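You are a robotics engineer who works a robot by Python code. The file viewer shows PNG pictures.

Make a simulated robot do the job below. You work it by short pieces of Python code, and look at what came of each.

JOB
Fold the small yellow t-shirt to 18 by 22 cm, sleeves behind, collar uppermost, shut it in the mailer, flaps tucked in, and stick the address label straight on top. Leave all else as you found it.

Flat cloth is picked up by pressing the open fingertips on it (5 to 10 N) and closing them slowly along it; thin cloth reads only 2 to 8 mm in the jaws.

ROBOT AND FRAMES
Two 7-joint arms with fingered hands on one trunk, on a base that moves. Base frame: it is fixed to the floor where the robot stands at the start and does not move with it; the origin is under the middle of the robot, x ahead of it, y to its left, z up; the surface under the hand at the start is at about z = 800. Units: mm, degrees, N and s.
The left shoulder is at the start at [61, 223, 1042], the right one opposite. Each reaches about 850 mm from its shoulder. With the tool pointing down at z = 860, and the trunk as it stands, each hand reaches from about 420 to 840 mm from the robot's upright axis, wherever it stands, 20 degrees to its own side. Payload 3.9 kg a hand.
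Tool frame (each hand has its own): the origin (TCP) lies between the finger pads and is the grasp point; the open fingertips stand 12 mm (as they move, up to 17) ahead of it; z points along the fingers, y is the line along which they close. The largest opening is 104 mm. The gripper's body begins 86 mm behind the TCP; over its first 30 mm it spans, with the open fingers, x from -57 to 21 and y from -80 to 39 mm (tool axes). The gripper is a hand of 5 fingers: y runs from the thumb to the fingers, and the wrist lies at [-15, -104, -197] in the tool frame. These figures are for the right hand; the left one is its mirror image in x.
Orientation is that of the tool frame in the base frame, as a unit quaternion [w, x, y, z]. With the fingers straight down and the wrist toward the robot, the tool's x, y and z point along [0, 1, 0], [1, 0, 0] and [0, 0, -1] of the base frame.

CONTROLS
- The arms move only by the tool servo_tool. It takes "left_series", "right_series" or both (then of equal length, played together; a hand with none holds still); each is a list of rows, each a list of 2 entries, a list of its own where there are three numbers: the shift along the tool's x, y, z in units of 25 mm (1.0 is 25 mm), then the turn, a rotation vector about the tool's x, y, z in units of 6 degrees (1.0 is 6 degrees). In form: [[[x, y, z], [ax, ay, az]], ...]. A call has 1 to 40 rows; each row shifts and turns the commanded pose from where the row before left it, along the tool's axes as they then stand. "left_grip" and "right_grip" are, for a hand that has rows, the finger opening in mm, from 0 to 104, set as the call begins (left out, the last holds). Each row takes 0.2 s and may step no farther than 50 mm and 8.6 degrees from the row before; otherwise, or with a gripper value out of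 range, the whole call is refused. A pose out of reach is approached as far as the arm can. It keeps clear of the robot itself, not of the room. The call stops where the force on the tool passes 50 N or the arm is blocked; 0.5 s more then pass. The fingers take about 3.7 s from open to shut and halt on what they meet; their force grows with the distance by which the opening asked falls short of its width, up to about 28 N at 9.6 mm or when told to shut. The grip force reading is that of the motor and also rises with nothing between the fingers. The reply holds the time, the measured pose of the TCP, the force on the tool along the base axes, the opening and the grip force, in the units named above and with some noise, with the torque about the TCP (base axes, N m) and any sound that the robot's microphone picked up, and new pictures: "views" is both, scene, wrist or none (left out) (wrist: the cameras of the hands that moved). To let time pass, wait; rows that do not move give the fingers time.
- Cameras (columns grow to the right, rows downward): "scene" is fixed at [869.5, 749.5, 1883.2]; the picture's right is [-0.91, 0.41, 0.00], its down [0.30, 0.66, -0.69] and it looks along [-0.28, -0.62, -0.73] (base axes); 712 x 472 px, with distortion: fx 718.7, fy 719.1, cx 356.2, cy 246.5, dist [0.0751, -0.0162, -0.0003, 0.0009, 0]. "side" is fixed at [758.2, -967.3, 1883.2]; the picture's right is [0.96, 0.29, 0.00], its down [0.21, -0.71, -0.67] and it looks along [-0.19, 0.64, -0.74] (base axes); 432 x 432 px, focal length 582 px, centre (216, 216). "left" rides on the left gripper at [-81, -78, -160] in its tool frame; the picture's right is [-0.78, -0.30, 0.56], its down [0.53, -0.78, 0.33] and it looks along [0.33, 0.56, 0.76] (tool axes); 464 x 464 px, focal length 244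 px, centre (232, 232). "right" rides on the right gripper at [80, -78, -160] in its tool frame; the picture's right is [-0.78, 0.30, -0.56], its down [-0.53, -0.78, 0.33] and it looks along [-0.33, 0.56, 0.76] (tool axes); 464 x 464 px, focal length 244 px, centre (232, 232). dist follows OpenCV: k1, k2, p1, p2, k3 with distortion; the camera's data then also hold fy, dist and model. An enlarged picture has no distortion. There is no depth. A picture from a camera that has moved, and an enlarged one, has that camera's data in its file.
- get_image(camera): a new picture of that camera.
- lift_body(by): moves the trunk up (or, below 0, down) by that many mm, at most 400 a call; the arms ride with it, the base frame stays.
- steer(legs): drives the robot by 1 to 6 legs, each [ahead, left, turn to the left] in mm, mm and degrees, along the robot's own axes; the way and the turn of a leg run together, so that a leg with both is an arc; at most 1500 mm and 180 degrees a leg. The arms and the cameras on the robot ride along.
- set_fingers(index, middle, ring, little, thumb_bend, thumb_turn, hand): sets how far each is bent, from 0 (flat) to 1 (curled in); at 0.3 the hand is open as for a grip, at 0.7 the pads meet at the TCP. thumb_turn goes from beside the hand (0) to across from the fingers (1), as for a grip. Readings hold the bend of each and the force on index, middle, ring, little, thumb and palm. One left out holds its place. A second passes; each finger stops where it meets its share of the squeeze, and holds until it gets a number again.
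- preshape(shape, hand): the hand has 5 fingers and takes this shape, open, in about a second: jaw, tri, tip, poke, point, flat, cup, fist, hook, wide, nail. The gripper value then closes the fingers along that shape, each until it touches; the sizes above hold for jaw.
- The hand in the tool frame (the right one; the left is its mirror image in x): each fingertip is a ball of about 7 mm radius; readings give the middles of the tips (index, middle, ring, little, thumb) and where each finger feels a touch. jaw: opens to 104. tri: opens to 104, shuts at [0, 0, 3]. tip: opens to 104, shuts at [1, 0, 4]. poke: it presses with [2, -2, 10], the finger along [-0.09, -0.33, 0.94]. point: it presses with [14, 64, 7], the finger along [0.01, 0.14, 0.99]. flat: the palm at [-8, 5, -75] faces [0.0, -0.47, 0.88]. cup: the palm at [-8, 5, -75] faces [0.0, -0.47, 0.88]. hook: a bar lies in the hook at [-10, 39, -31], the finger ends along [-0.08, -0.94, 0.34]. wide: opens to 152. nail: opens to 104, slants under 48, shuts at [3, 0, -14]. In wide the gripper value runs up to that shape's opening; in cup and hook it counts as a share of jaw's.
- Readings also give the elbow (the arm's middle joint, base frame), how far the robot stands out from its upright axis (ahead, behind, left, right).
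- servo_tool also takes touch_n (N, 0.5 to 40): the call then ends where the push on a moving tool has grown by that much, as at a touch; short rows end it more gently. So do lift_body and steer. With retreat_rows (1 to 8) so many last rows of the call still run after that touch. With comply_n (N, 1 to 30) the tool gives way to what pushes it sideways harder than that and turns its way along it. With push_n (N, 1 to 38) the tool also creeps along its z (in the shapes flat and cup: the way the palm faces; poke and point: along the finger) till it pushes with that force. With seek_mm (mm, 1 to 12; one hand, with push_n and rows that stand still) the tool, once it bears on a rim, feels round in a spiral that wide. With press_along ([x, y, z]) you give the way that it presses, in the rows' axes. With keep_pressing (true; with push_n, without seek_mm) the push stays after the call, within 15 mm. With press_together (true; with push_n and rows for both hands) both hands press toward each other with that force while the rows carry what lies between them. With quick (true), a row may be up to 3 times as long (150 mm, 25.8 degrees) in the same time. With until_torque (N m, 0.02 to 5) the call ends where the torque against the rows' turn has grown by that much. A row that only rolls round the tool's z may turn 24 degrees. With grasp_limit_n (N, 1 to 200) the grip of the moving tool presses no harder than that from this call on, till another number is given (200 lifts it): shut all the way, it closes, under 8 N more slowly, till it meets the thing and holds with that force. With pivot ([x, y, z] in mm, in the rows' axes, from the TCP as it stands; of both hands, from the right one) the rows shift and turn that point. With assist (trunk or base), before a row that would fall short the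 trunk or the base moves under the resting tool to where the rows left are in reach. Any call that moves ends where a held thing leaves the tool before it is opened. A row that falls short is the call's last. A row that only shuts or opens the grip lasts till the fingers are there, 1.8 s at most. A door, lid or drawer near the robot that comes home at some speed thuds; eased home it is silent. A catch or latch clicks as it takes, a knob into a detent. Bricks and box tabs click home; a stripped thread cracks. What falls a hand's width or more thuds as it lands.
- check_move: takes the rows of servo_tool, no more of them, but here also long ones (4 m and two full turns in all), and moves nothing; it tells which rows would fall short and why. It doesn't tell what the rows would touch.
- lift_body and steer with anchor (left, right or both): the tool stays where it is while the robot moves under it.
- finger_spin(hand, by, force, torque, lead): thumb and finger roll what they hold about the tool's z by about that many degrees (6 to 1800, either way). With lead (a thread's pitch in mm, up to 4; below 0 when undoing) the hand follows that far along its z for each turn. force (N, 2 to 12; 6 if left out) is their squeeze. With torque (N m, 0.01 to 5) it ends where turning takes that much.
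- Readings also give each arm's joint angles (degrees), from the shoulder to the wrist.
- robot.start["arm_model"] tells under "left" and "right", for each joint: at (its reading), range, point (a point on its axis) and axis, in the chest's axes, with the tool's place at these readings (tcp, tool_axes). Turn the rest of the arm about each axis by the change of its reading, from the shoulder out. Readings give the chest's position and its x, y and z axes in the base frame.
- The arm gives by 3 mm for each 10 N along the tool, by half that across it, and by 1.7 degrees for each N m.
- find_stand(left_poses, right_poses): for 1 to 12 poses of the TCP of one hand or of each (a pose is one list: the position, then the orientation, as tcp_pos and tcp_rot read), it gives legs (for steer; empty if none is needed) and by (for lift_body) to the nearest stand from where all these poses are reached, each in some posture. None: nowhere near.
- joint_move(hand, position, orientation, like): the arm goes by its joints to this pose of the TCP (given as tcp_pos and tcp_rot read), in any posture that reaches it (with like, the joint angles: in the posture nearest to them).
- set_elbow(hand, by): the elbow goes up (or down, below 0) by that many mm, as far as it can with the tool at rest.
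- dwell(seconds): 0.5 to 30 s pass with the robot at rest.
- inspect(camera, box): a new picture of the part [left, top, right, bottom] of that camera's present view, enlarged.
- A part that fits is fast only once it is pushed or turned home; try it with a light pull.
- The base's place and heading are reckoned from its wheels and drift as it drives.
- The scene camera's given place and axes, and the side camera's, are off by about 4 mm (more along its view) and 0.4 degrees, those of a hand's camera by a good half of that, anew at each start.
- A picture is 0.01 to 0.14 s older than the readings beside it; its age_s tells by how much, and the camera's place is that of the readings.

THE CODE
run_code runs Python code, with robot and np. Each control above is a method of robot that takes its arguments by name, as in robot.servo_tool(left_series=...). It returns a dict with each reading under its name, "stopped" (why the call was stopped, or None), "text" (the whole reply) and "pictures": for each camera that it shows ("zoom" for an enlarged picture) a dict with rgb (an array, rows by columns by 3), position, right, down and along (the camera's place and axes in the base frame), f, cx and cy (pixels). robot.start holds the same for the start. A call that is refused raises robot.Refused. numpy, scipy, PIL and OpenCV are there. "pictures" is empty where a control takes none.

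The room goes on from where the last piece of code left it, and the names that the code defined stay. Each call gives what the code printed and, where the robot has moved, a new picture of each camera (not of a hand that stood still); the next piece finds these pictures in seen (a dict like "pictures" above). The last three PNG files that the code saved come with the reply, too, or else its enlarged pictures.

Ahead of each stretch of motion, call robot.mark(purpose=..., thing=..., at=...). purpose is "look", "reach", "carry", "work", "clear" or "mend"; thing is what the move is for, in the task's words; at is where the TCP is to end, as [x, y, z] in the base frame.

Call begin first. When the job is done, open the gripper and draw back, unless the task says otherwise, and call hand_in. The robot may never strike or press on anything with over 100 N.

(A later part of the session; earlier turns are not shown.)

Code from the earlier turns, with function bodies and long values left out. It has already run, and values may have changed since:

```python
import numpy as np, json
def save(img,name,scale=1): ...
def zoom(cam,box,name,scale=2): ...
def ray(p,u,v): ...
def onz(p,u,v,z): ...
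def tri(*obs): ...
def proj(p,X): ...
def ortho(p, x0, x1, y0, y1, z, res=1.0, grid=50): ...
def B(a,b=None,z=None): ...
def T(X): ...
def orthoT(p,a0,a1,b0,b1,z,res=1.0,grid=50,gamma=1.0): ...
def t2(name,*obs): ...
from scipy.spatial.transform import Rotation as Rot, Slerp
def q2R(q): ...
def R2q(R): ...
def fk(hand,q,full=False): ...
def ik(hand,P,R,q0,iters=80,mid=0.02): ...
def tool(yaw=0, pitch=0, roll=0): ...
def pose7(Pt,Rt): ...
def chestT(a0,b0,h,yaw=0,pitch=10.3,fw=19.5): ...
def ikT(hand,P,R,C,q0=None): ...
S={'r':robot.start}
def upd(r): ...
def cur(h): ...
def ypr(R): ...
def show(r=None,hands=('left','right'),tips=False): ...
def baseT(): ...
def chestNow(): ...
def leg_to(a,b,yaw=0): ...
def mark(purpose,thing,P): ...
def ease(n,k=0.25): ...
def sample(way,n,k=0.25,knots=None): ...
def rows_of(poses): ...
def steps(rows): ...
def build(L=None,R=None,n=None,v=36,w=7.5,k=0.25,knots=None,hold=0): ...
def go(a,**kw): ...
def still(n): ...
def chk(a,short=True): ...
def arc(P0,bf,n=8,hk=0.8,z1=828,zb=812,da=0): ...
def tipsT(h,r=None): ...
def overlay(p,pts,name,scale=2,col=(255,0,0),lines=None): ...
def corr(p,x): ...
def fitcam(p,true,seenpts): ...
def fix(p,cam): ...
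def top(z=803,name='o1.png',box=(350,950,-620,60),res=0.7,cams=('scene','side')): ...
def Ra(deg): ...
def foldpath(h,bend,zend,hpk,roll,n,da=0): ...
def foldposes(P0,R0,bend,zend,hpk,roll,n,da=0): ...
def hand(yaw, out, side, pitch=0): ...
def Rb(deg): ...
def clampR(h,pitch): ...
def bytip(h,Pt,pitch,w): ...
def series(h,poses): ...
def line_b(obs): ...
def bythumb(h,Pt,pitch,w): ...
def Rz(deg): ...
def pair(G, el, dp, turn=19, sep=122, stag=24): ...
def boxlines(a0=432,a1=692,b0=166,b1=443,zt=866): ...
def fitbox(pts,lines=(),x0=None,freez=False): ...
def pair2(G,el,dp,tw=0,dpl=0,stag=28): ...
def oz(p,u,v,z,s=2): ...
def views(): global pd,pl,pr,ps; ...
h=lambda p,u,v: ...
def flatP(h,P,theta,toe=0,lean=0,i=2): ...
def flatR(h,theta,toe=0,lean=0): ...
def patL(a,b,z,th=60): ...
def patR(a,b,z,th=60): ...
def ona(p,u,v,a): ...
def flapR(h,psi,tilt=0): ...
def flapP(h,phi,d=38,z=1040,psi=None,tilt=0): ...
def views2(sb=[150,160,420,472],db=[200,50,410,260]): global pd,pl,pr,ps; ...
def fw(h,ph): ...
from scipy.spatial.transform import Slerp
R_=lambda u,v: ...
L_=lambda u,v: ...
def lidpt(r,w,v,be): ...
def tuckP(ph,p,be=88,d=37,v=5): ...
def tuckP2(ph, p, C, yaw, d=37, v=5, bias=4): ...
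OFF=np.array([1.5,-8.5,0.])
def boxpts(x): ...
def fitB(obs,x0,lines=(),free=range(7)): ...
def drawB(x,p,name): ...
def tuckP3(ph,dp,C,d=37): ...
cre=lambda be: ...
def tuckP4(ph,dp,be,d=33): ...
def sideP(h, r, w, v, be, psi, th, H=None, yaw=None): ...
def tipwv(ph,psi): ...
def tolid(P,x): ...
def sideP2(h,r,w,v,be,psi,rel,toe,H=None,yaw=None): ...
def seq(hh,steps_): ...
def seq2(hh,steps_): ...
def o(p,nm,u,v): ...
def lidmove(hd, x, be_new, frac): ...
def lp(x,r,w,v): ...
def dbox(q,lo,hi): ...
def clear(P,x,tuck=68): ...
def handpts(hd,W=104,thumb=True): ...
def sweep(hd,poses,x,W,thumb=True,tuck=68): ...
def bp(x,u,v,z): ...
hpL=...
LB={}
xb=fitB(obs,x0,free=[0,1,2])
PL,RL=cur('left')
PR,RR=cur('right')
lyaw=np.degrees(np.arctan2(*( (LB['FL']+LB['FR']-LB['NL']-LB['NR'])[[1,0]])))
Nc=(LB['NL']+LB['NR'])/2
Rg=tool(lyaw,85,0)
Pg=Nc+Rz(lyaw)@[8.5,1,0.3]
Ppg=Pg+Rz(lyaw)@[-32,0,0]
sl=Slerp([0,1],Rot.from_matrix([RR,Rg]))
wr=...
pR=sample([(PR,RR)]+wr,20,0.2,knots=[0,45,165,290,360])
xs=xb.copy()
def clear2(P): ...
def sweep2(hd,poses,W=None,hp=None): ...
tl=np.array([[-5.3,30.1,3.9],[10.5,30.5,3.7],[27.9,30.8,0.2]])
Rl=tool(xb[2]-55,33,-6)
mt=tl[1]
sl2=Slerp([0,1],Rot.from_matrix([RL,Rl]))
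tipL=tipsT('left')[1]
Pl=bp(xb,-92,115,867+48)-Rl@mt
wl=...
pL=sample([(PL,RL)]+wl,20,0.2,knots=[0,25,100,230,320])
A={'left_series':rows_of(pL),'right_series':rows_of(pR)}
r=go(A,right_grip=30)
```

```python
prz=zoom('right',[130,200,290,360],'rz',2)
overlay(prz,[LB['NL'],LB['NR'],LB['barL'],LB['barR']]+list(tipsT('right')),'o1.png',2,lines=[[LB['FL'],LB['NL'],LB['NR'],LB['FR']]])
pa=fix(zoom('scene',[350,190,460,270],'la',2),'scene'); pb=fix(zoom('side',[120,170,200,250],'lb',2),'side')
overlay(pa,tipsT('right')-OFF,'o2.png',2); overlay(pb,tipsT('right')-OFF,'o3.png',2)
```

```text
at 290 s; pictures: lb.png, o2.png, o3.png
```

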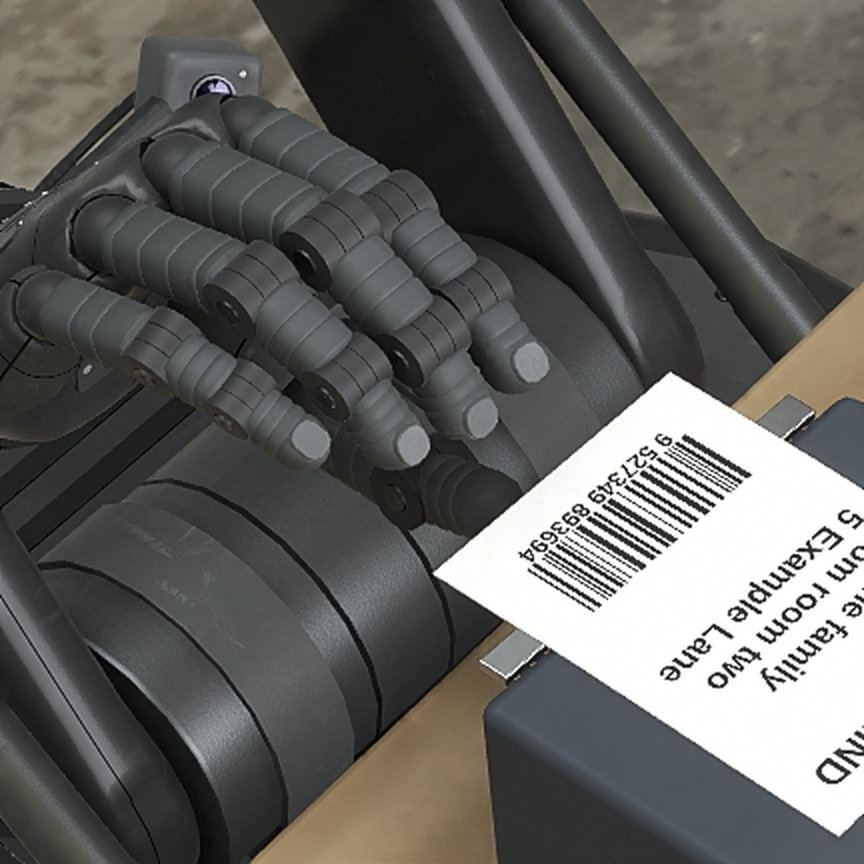

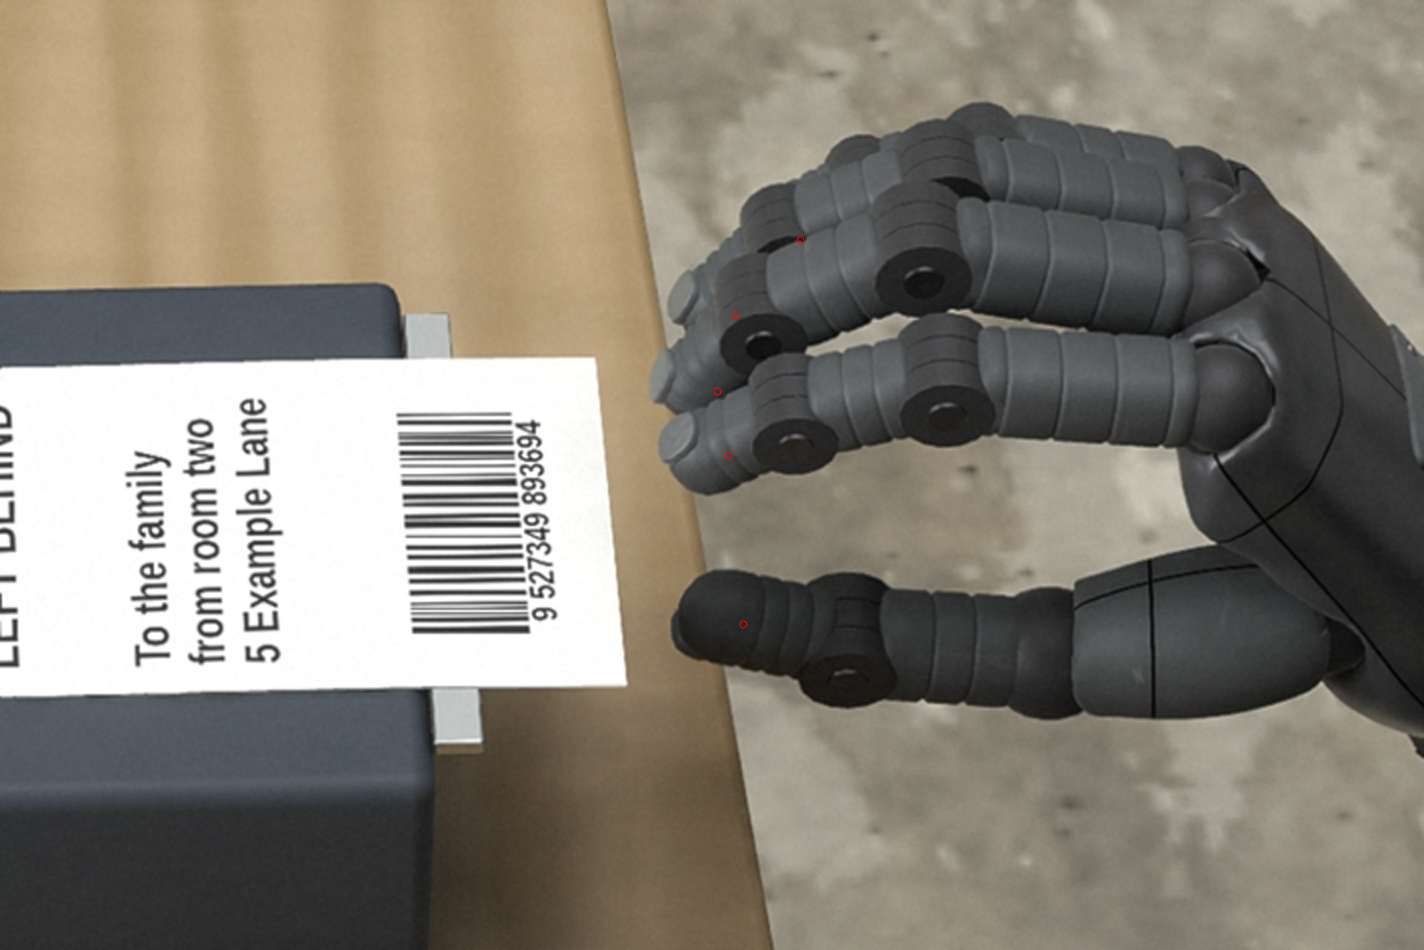

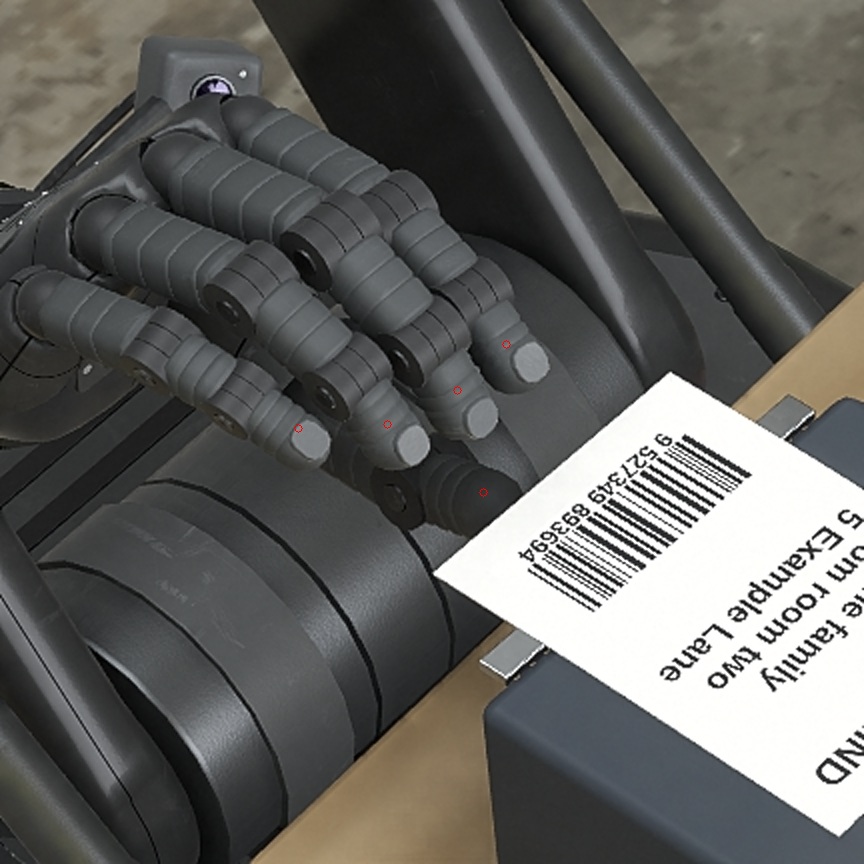

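View o1.png

```text
The path o1.png is not an absolute path, it should start with `/`. Maybe you meant /o1.png?
```

```python
p_=dict(prz); p_['rgb']=(255*(prz['rgb']/255.)**0.55).astype(np.uint8)
overlay(p_,[LB['NL'],LB['NR'],LB['barL'],LB['barR']]+list(tipsT('right')),'o1.png',2,lines=[[LB['FL'],LB['NL'],LB['NR'],LB['FR']]])
```

```text
at 290 s; pictures: o1.png
```

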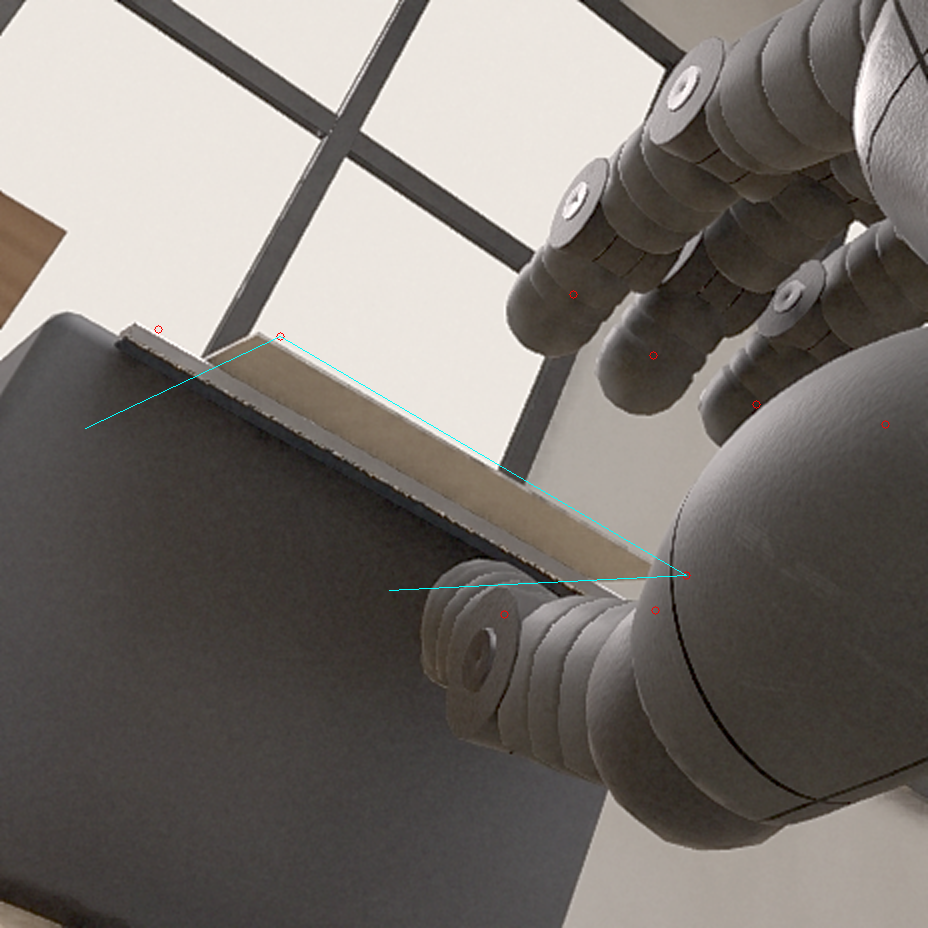

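```python
Pg=Nc+Rz(lyaw)@[7.0,2,0.8]
A=build(R=[(Pg,Rg)],n=5)
r=go(A,right_grip=20)
r=go({'right_series':still(1)},right_grip=0,grasp_limit_n=10); show(r,['right'],tips=True)
print({k:v for k,v in S['r'].items() if 'touch' in k})
pa=fix(zoom('scene',[320,190,450,280],'la',2),'scene'); pb=fix(zoom('side',[130,175,240,285],'lb',2),'side'); prz=zoom('right',[130,200,290,360],'rz',2)
```

```text
t 291.2 stopped: None
  right P [418.4  14.2 875.3] x[0.05 1.   0.01] y[ 0.08 -0.01  1.  ] z[ 1.   -0.05 -0.08] F [ 0.2 -0.3  0.2] w 19.3 gf 0.1 ff [0.0, 0.0, 0.0, 0.0, 0.0, 0.0]
      q [11.3, 50.2, -77.5, 86.3, -101.6, -95.9, 144.2] elbow [  98.6 -145.  1022. ]
   | right joints allow a turn about the tool's z of: [40.0, -120.0]
t 292.6 stopped: None
  right P [418.4  14.2 875.8] x[0.05 1.   0.  ] y[ 0.08 -0.01  1.  ] z[ 1.   -0.05 -0.08] F [0.8 0.2 2.3] w 0.0 gf 10.0 ff [2.3, 2.5, 1.9, 0.0, 0.9, 0.0]
      q [11.3, 50.2, -77.4, 86.3, -101.7, -95.9, 144.1] elbow [  97.6 -145.4 1022. ]
   | right joints allow a turn about the tool's z of: [40.0, -120.0]
t 292.6 stopped: None
  right P [418.4  14.2 875.8] x[0.05 1.   0.  ] y[ 0.08 -0.01  1.  ] z[ 1.   -0.05 -0.08] F [0.8 0.2 2.3] w 0.0 gf 10.0 ff [2.3, 2.5, 1.9, 0.0, 0.9, 0.0]
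      q [11.3, 50.2, -77.4, 86.3, -101.7, -95.9, 144.1] elbow [  97.6 -145.4 1022. ]
      tips [[6.2, 4.9, 3.7], [-11.9, 6.7, 3.8], [-27.3, 4.7, 1.2], [-42.6, 3.0, -12.1], [0.2, -7.7, 3.3]]
   | right joints allow a turn about the tool's z of: [40.0, -120.0]
{'right_touch': [[5.9, -0.1, 4.4], [-11.5, 0.4, 5.3], [-28.4, -0.6, 1.3], None, [-0.8, -1.2, 2.3]]}
at 293 s; pictures: scene, right, side, la.png, lb.png, rz.png
```

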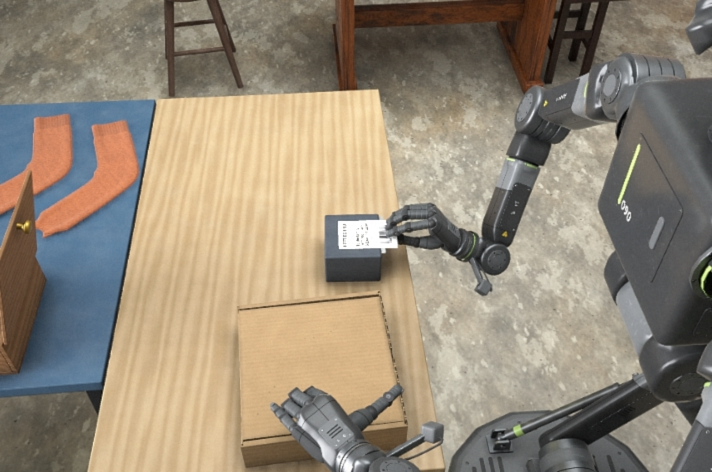

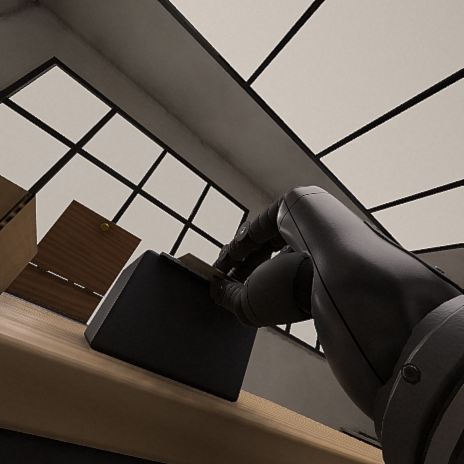

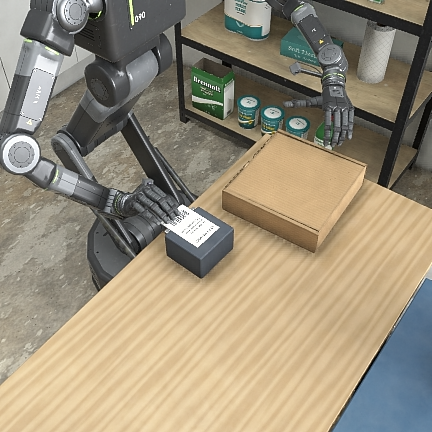

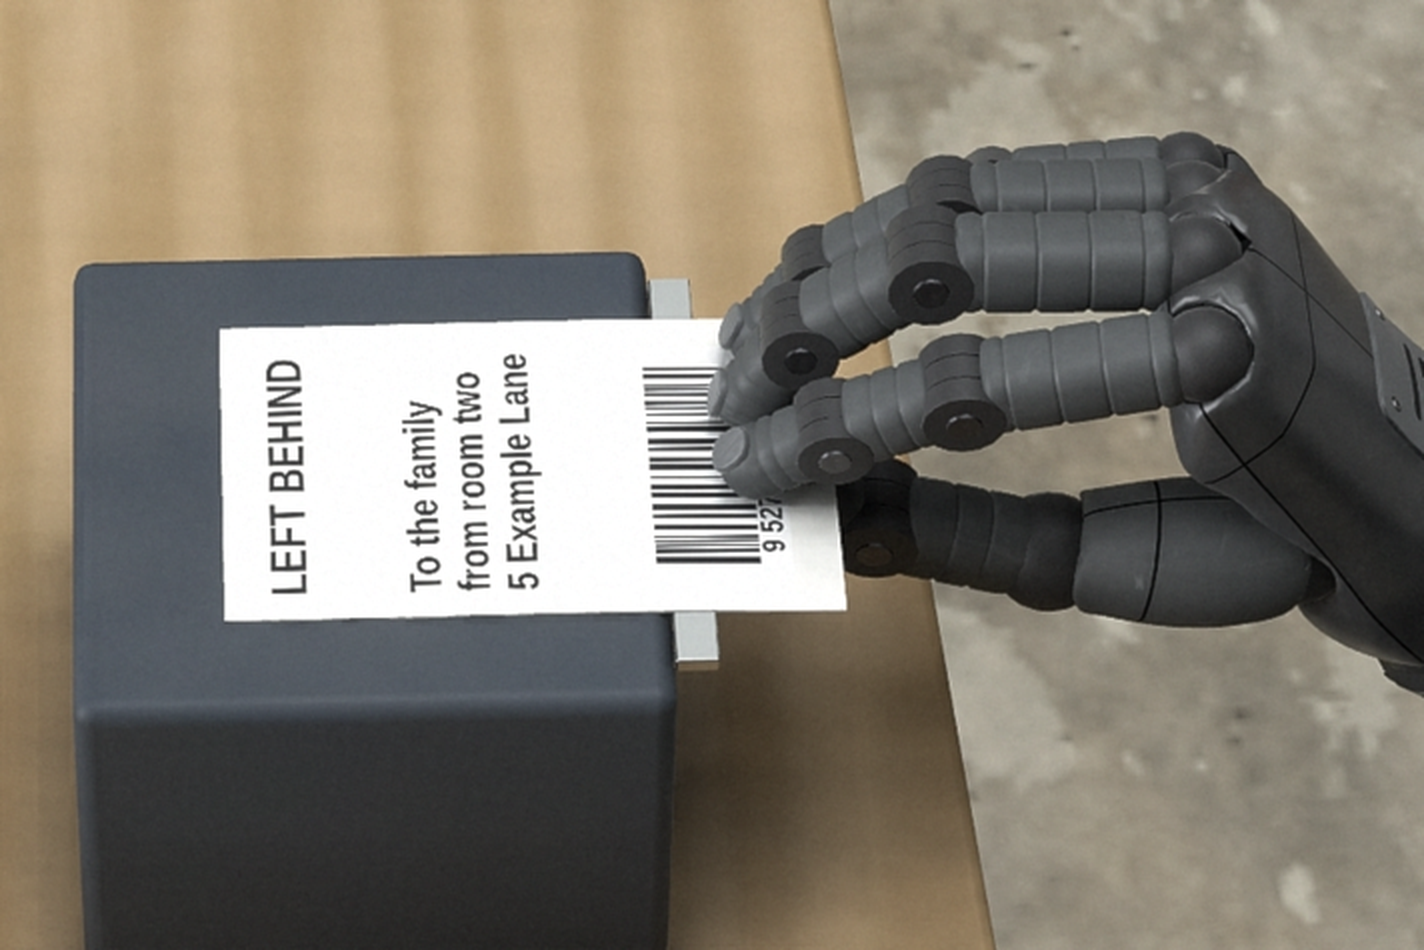

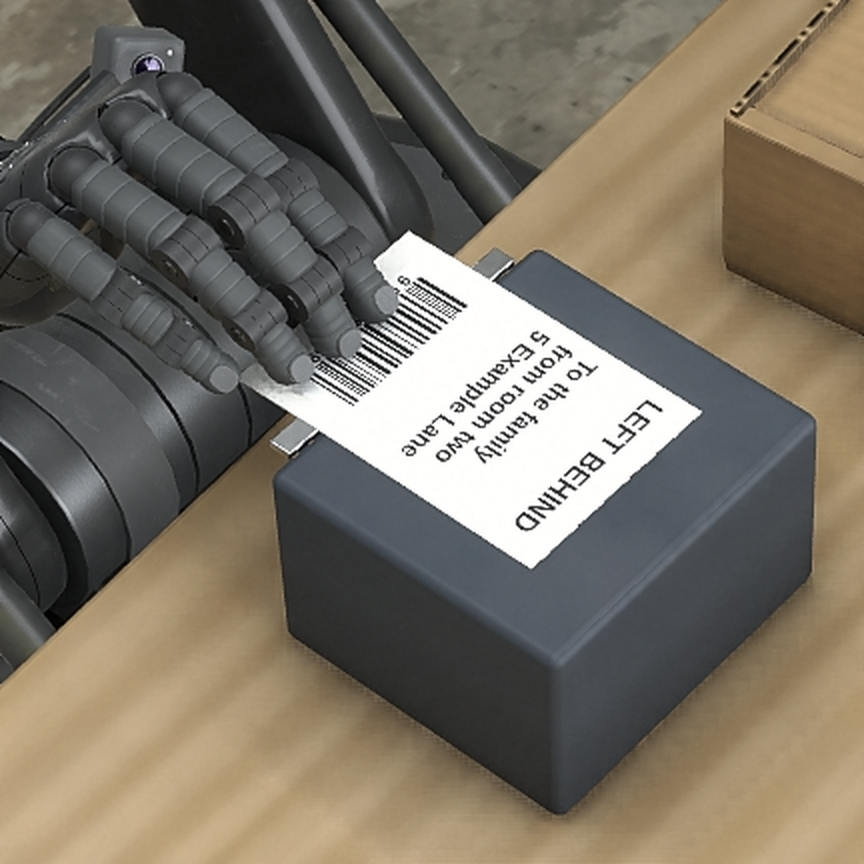

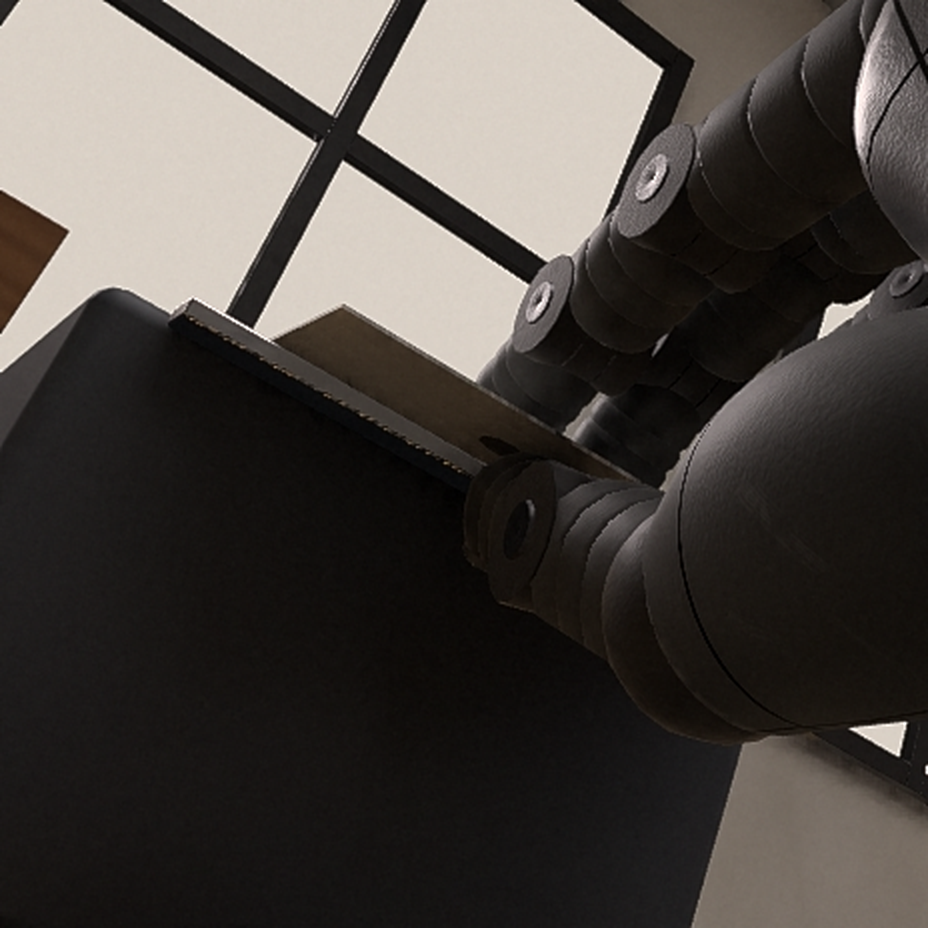

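```python
PR,RR=cur('right'); P1=PR+Rz(lyaw)@[-8,0,30]
A=build(R=[(P1,RR)],n=7)
mark('work','address label',P1)
r=go(A,touch_n=10); show(r,['right'],tips=True)
print({k:v for k,v in S['r'].items() if 'touch' in k})
pa=fix(zoom('scene',[320,185,450,280],'la',2),'scene'); pb=fix(zoom('side',[130,165,250,285],'lb',2),'side'); prz=zoom('right',[110,190,300,380],'rz',2)
```

```text
t 294.6 stopped: None
  right P [410.3  14.5 905. ] x[0.05 1.   0.01] y[ 0.08 -0.01  1.  ] z[ 1.   -0.05 -0.08] F [-0.1 -0.6  0.1] w 0.0 gf 9.9 ff [5.2, 2.8, 0.0, 0.0, 8.3, 0.1]
      q [10.5, 54.6, -76.9, 94.6, -101.4, -95.1, 140.4] elbow [  91.7 -161.4 1040. ]
   | right joints allow a turn about the tool's z of: [50.0, -120.0]
t 294.6 stopped: None
  right P [410.3  14.5 905. ] x[0.05 1.   0.01] y[ 0.08 -0.01  1.  ] z[ 1.   -0.05 -0.08] F [-0.1 -0.6  0.1] w 0.0 gf 9.9 ff [5.2, 2.8, 0.0, 0.0, 8.3, 0.1]
      q [10.5, 54.6, -76.9, 94.6, -101.4, -95.1, 140.4] elbow [  91.7 -161.4 1040. ]
      tips [[5.2, 5.4, 3.5], [-10.9, 4.9, 3.8], [-28.6, 1.8, 0.9], [-42.9, 2.2, -11.1], [0.1, -6.6, 2.3]]
   | right joints allow a turn about the tool's z of: [50.0, -120.0]
{'right_touch': [[6.2, 0.1, 3.9], [-11.1, -1.7, 3.4], None, None, [0.9, -1.3, 2.9]]}
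at 295 s; pictures: scene, right, side, la.png, lb.png, rz.png
```

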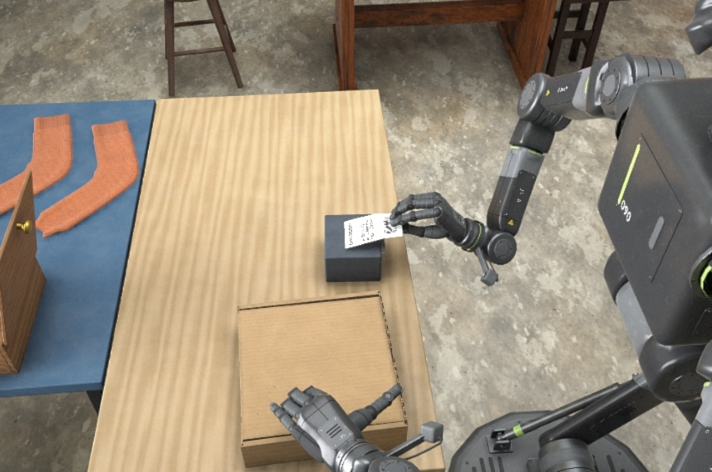

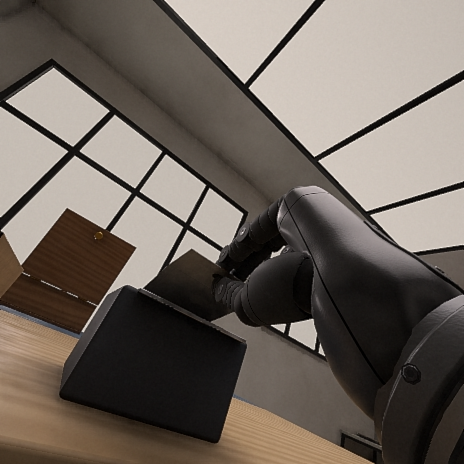

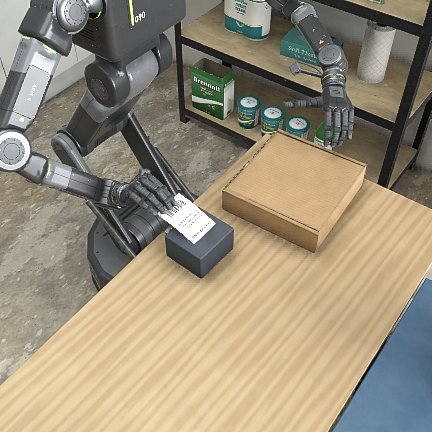

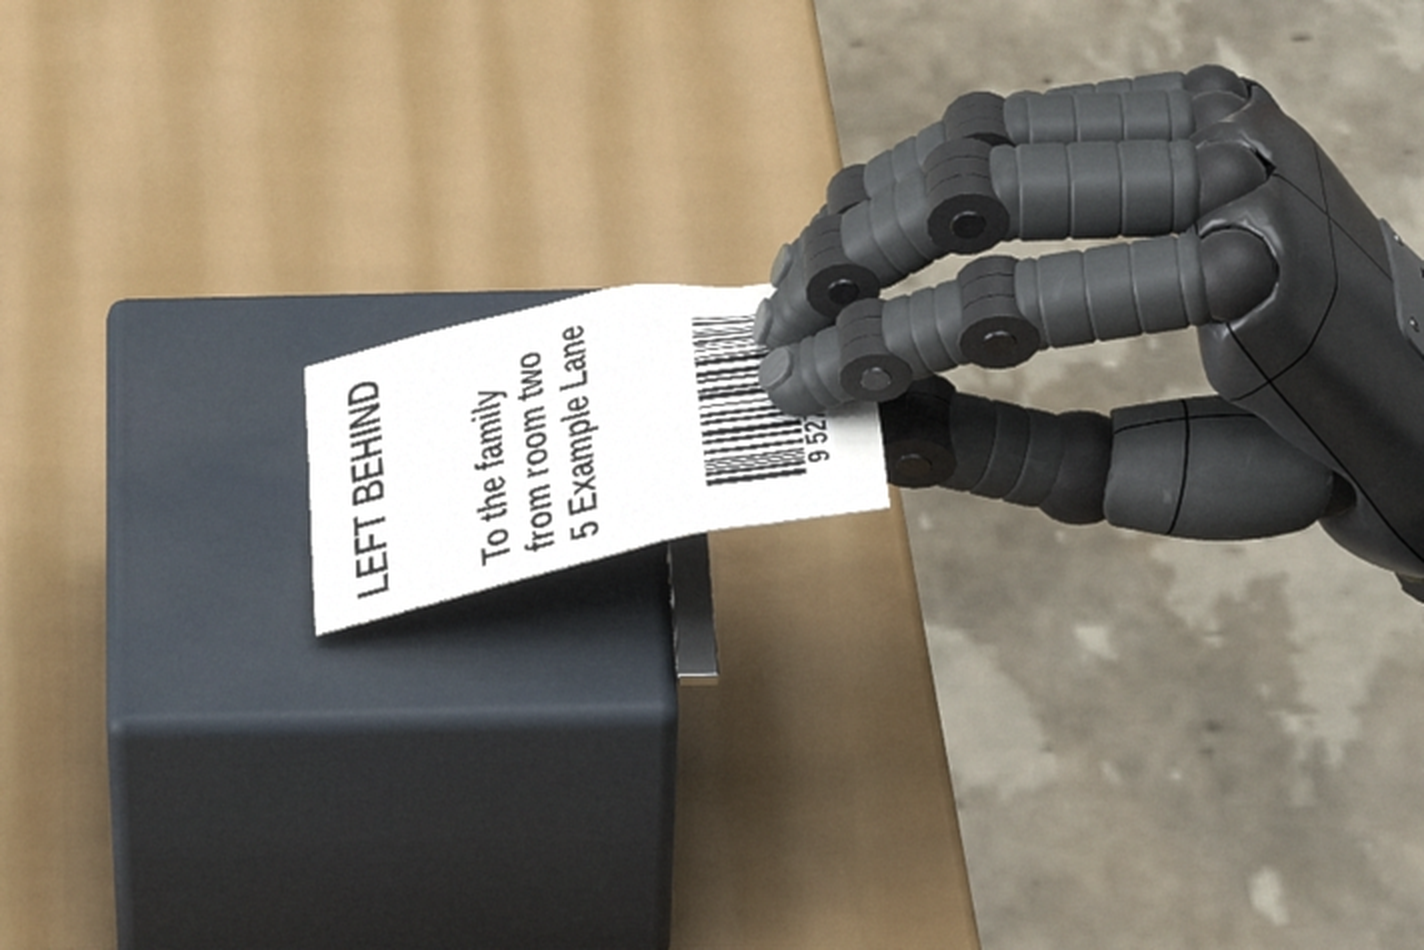

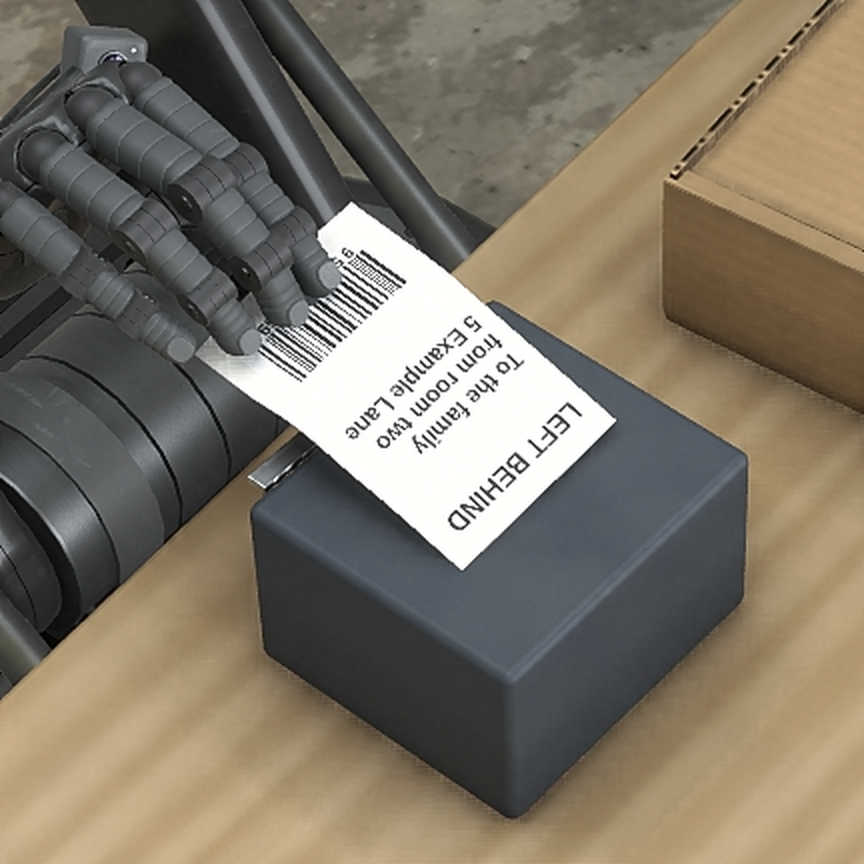

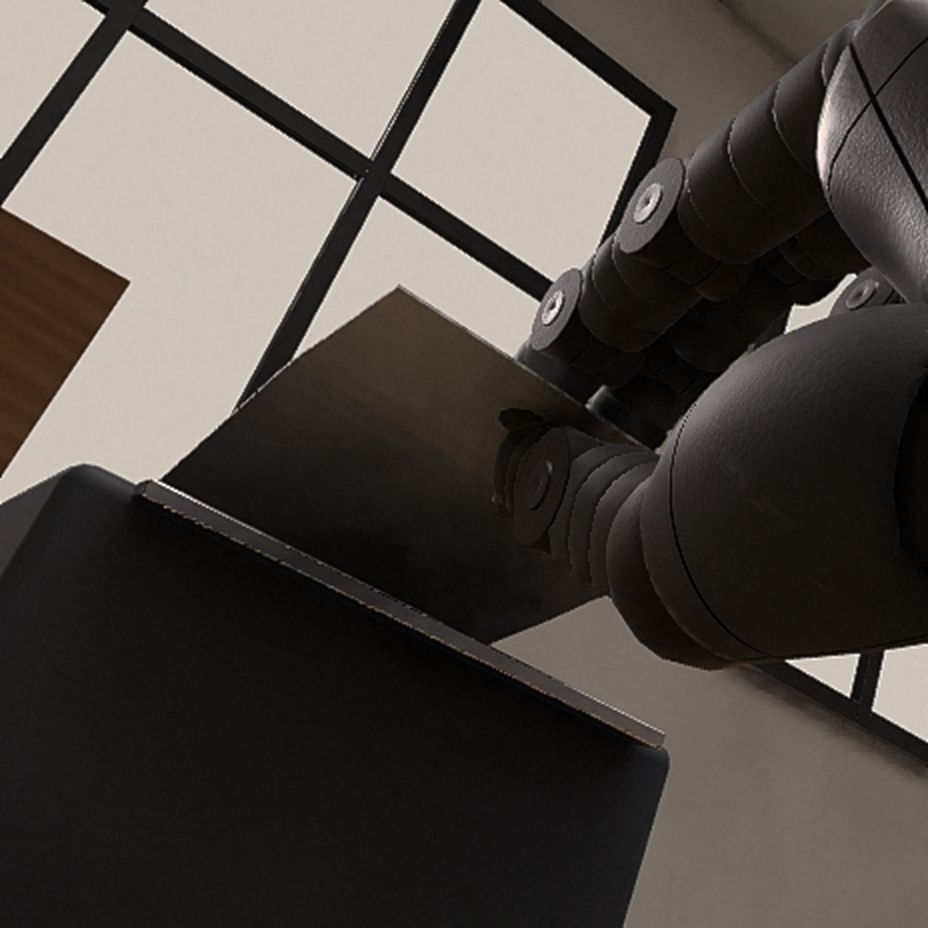

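```python
PR,RR=cur('right'); OFF2=np.array([-0.5,-7,0.])
for nm,a_,b_ in [('FL',(316,635),(616,421)),('FR',(304,367),(461,570)),('NL',(890,507),(353,202))]:
    X=t2(nm,h(pa,*a_),h(pb,*b_))+OFF2; print('   tool',((X-PR)@RR).round(1))
t2('barL',h(pa,718,676),h(pa,718,676)) if False else None
print(oz(pa,717,675,873.8),oz(pb,248,478,874))
```

```text
FL T [512.7  56.4 877.2] err [0.4, 0.4]
   tool [ 40.  -19.4 101.9]
FR T [509.8 -19.8 874.7] err [0.2, 0.2]
   tool [-36.3 -21.4 103.2]
NL T [403.3  60.1 907.3] err [0.5, 0.5]
   tool [38.1  1.3 -9.7]
[436.   69.6 873.8] [432.3 -30.1 874. ]
at 295 s; pictures: none, as the robot has not moved
```

```python
PL,RL=cur('left'); PR,RR=cur('right')
rz=lambda d:Rot.from_euler('z',d,degrees=True).as_matrix()
Rh=tool(xb[2],62,0)@rz(-4); Ph=bp(xb,-176,0,867+100)
sl=Slerp([0,1],Rot.from_matrix([RR,Rh]))
wr=[(PR+[-4,8,35],RR),(np.array([450,140,975.]),sl(0.4).as_matrix()),(Ph,Rh)]
pR=sample([(PR,RR)]+wr,18,0.25,knots=[0,50,190,350])
Rl=tool(xb[2]-76,33,-6); Pl=bp(xb,-103,100,867+45)-Rl@mt
pL=sample([(PL,RL),(Pl,Rl)],12,0.3)
A={'right_series':rows_of(pR)+still(2),'left_series':still(6)+rows_of(pL)+still(2)}; chk(A)
# look ahead: press pose of left, low pose of right
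Plp=bp(xb,-103,0,867+5)-Rl@mt; Prl=bp(xb,-180,0,867+30)
A2={'right_series':rows_of(pR)+rows_of(sample([(Ph,Rh),(Prl,Rh)],6)),'left_series':still(6)+rows_of(pL)+rows_of(sample([(Pl,Rl),(Plp,Rl)],6))}; chk(A2)
a_=hpL[:,:3]@Rl.T+Plp; hr=handpts('right',0); b_=hr[:,:3]@Rh.T+Prl
d=np.linalg.norm(a_[:,None]-b_[None],axis=2)-hpL[:,3:4]-hr[:,3][None]; print(d.min(),np.unravel_index(d.argmin(),d.shape))
print(((a_-[xb[0],xb[1],867])@Rz(xb[2])).round(0))
```

```text
{'right_series': (20, array([27.8,  2.3])), 'left_series': (20, array([0.9, 2.3]))} every row is in reach
{'right_series': (24, array([27.8,  2.3])), 'left_series': (24, array([22.8,  2.3]))} every row is in reach
40.95956569730316 (np.int64(4), np.int64(0))
[[-119.   -4.    6.]
 [-102.   -0.    5.]
 [ -87.    5.    7.]
 [ -66.   -3.   36.]
 [-118.    9.   49.]
 [ -85.   15.   46.]
 [-126.   44.   75.]
 [ -72.   60.   73.]
 [ -87.  138.   75.]
 [-139.  119.   85.]
 [-132.  221.   99.]
 [-219.  162.   90.]
 [-233.   72.   53.]
 [-170.  101.   42.]]
at 295 s; pictures: scene, side
```

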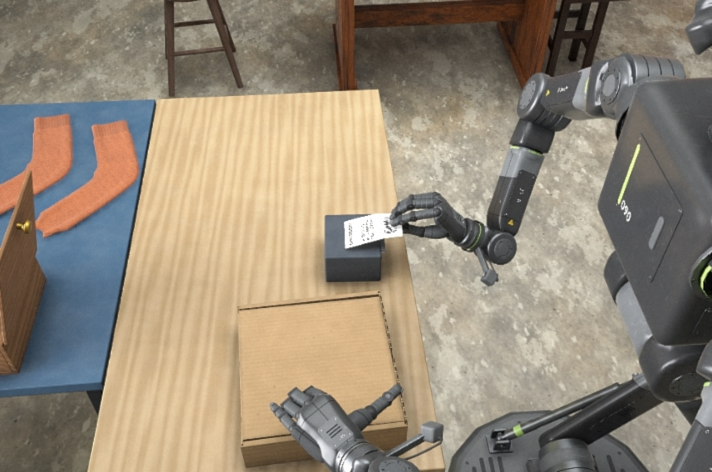

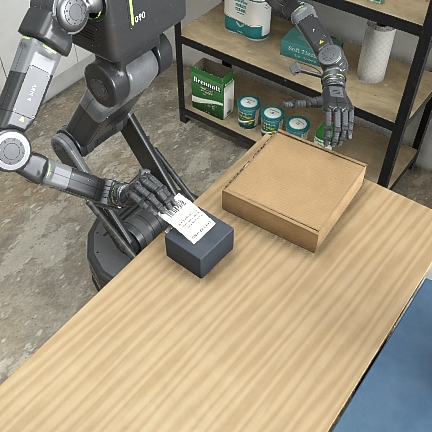

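```python
mark('carry','address label',Prl)
r=go(A); show(r,['right'],tips=True)
pa=fix(zoom('scene',[230,275,440,450],'la',2),'scene'); pb=fix(zoom('side',[215,105,375,265],'lb',2),'side'); 
pl=robot.get_image(camera='left')['pictures']['left']; pr=robot.get_image(camera='right')['pictures']['right']
save(np.hstack([pl['rgb'],pr['rgb']]),'hands.png',2)
```

```text
t 299.4 stopped: None
  left P [580.5 423.5 899. ] x[ 0.97  0.24 -0.09] y[ 0.25 -0.8   0.55] z[ 0.06 -0.55 -0.83] F [-0.4  0.2 -0.1] w 130.0 gf 0.0 ff [0.0, 0.0, 0.0, 0.1, 0.0, 0.0]
      q [46.4, 35.3, -53.3, 65.1, -52.7, 55.5, 99.2] elbow [ 273.4  713.6 1059. ]
  right P [531.9 295.1 965.4] x[-0.1   0.99 -0.06] y[0.47 0.1  0.88] z[ 0.88  0.06 -0.47] F [-0.3 -1.   0.3] w 0.0 gf 10.0 ff [4.9, 3.2, 0.0, 0.0, 7.9, 0.0]
      q [28.7, 24.6, -73.0, 106.9, -64.7, -65.1, 88.5] elbow [203.2 -26.1 976. ]
   | left joints allow a turn about the tool's z of: [70.0, -30.0]
   | right joints allow a turn about the tool's z of: [80.0, -210.0]
t 299.4 stopped: None
  right P [531.9 295.1 965.4] x[-0.1   0.99 -0.06] y[0.47 0.1  0.88] z[ 0.88  0.06 -0.47] F [-0.3 -1.   0.3] w 0.0 gf 10.0 ff [4.9, 3.2, 0.0, 0.0, 7.9, 0.0]
      q [28.7, 24.6, -73.0, 106.9, -64.7, -65.1, 88.5] elbow [203.2 -26.1 976. ]
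      tips [[6.1, 4.9, 4.1], [-10.9, 4.4, 3.2], [-28.6, 1.8, 0.9], [-42.9, 2.2, -11.1], [1.2, -5.7, 2.0]]
   | left joints allow a turn about the tool's z of: [70.0, -30.0]
   | right joints allow a turn about the tool's z of: [80.0, -210.0]
at 299 s; pictures: scene, right, left, side, la.png, lb.png, hands.png
```

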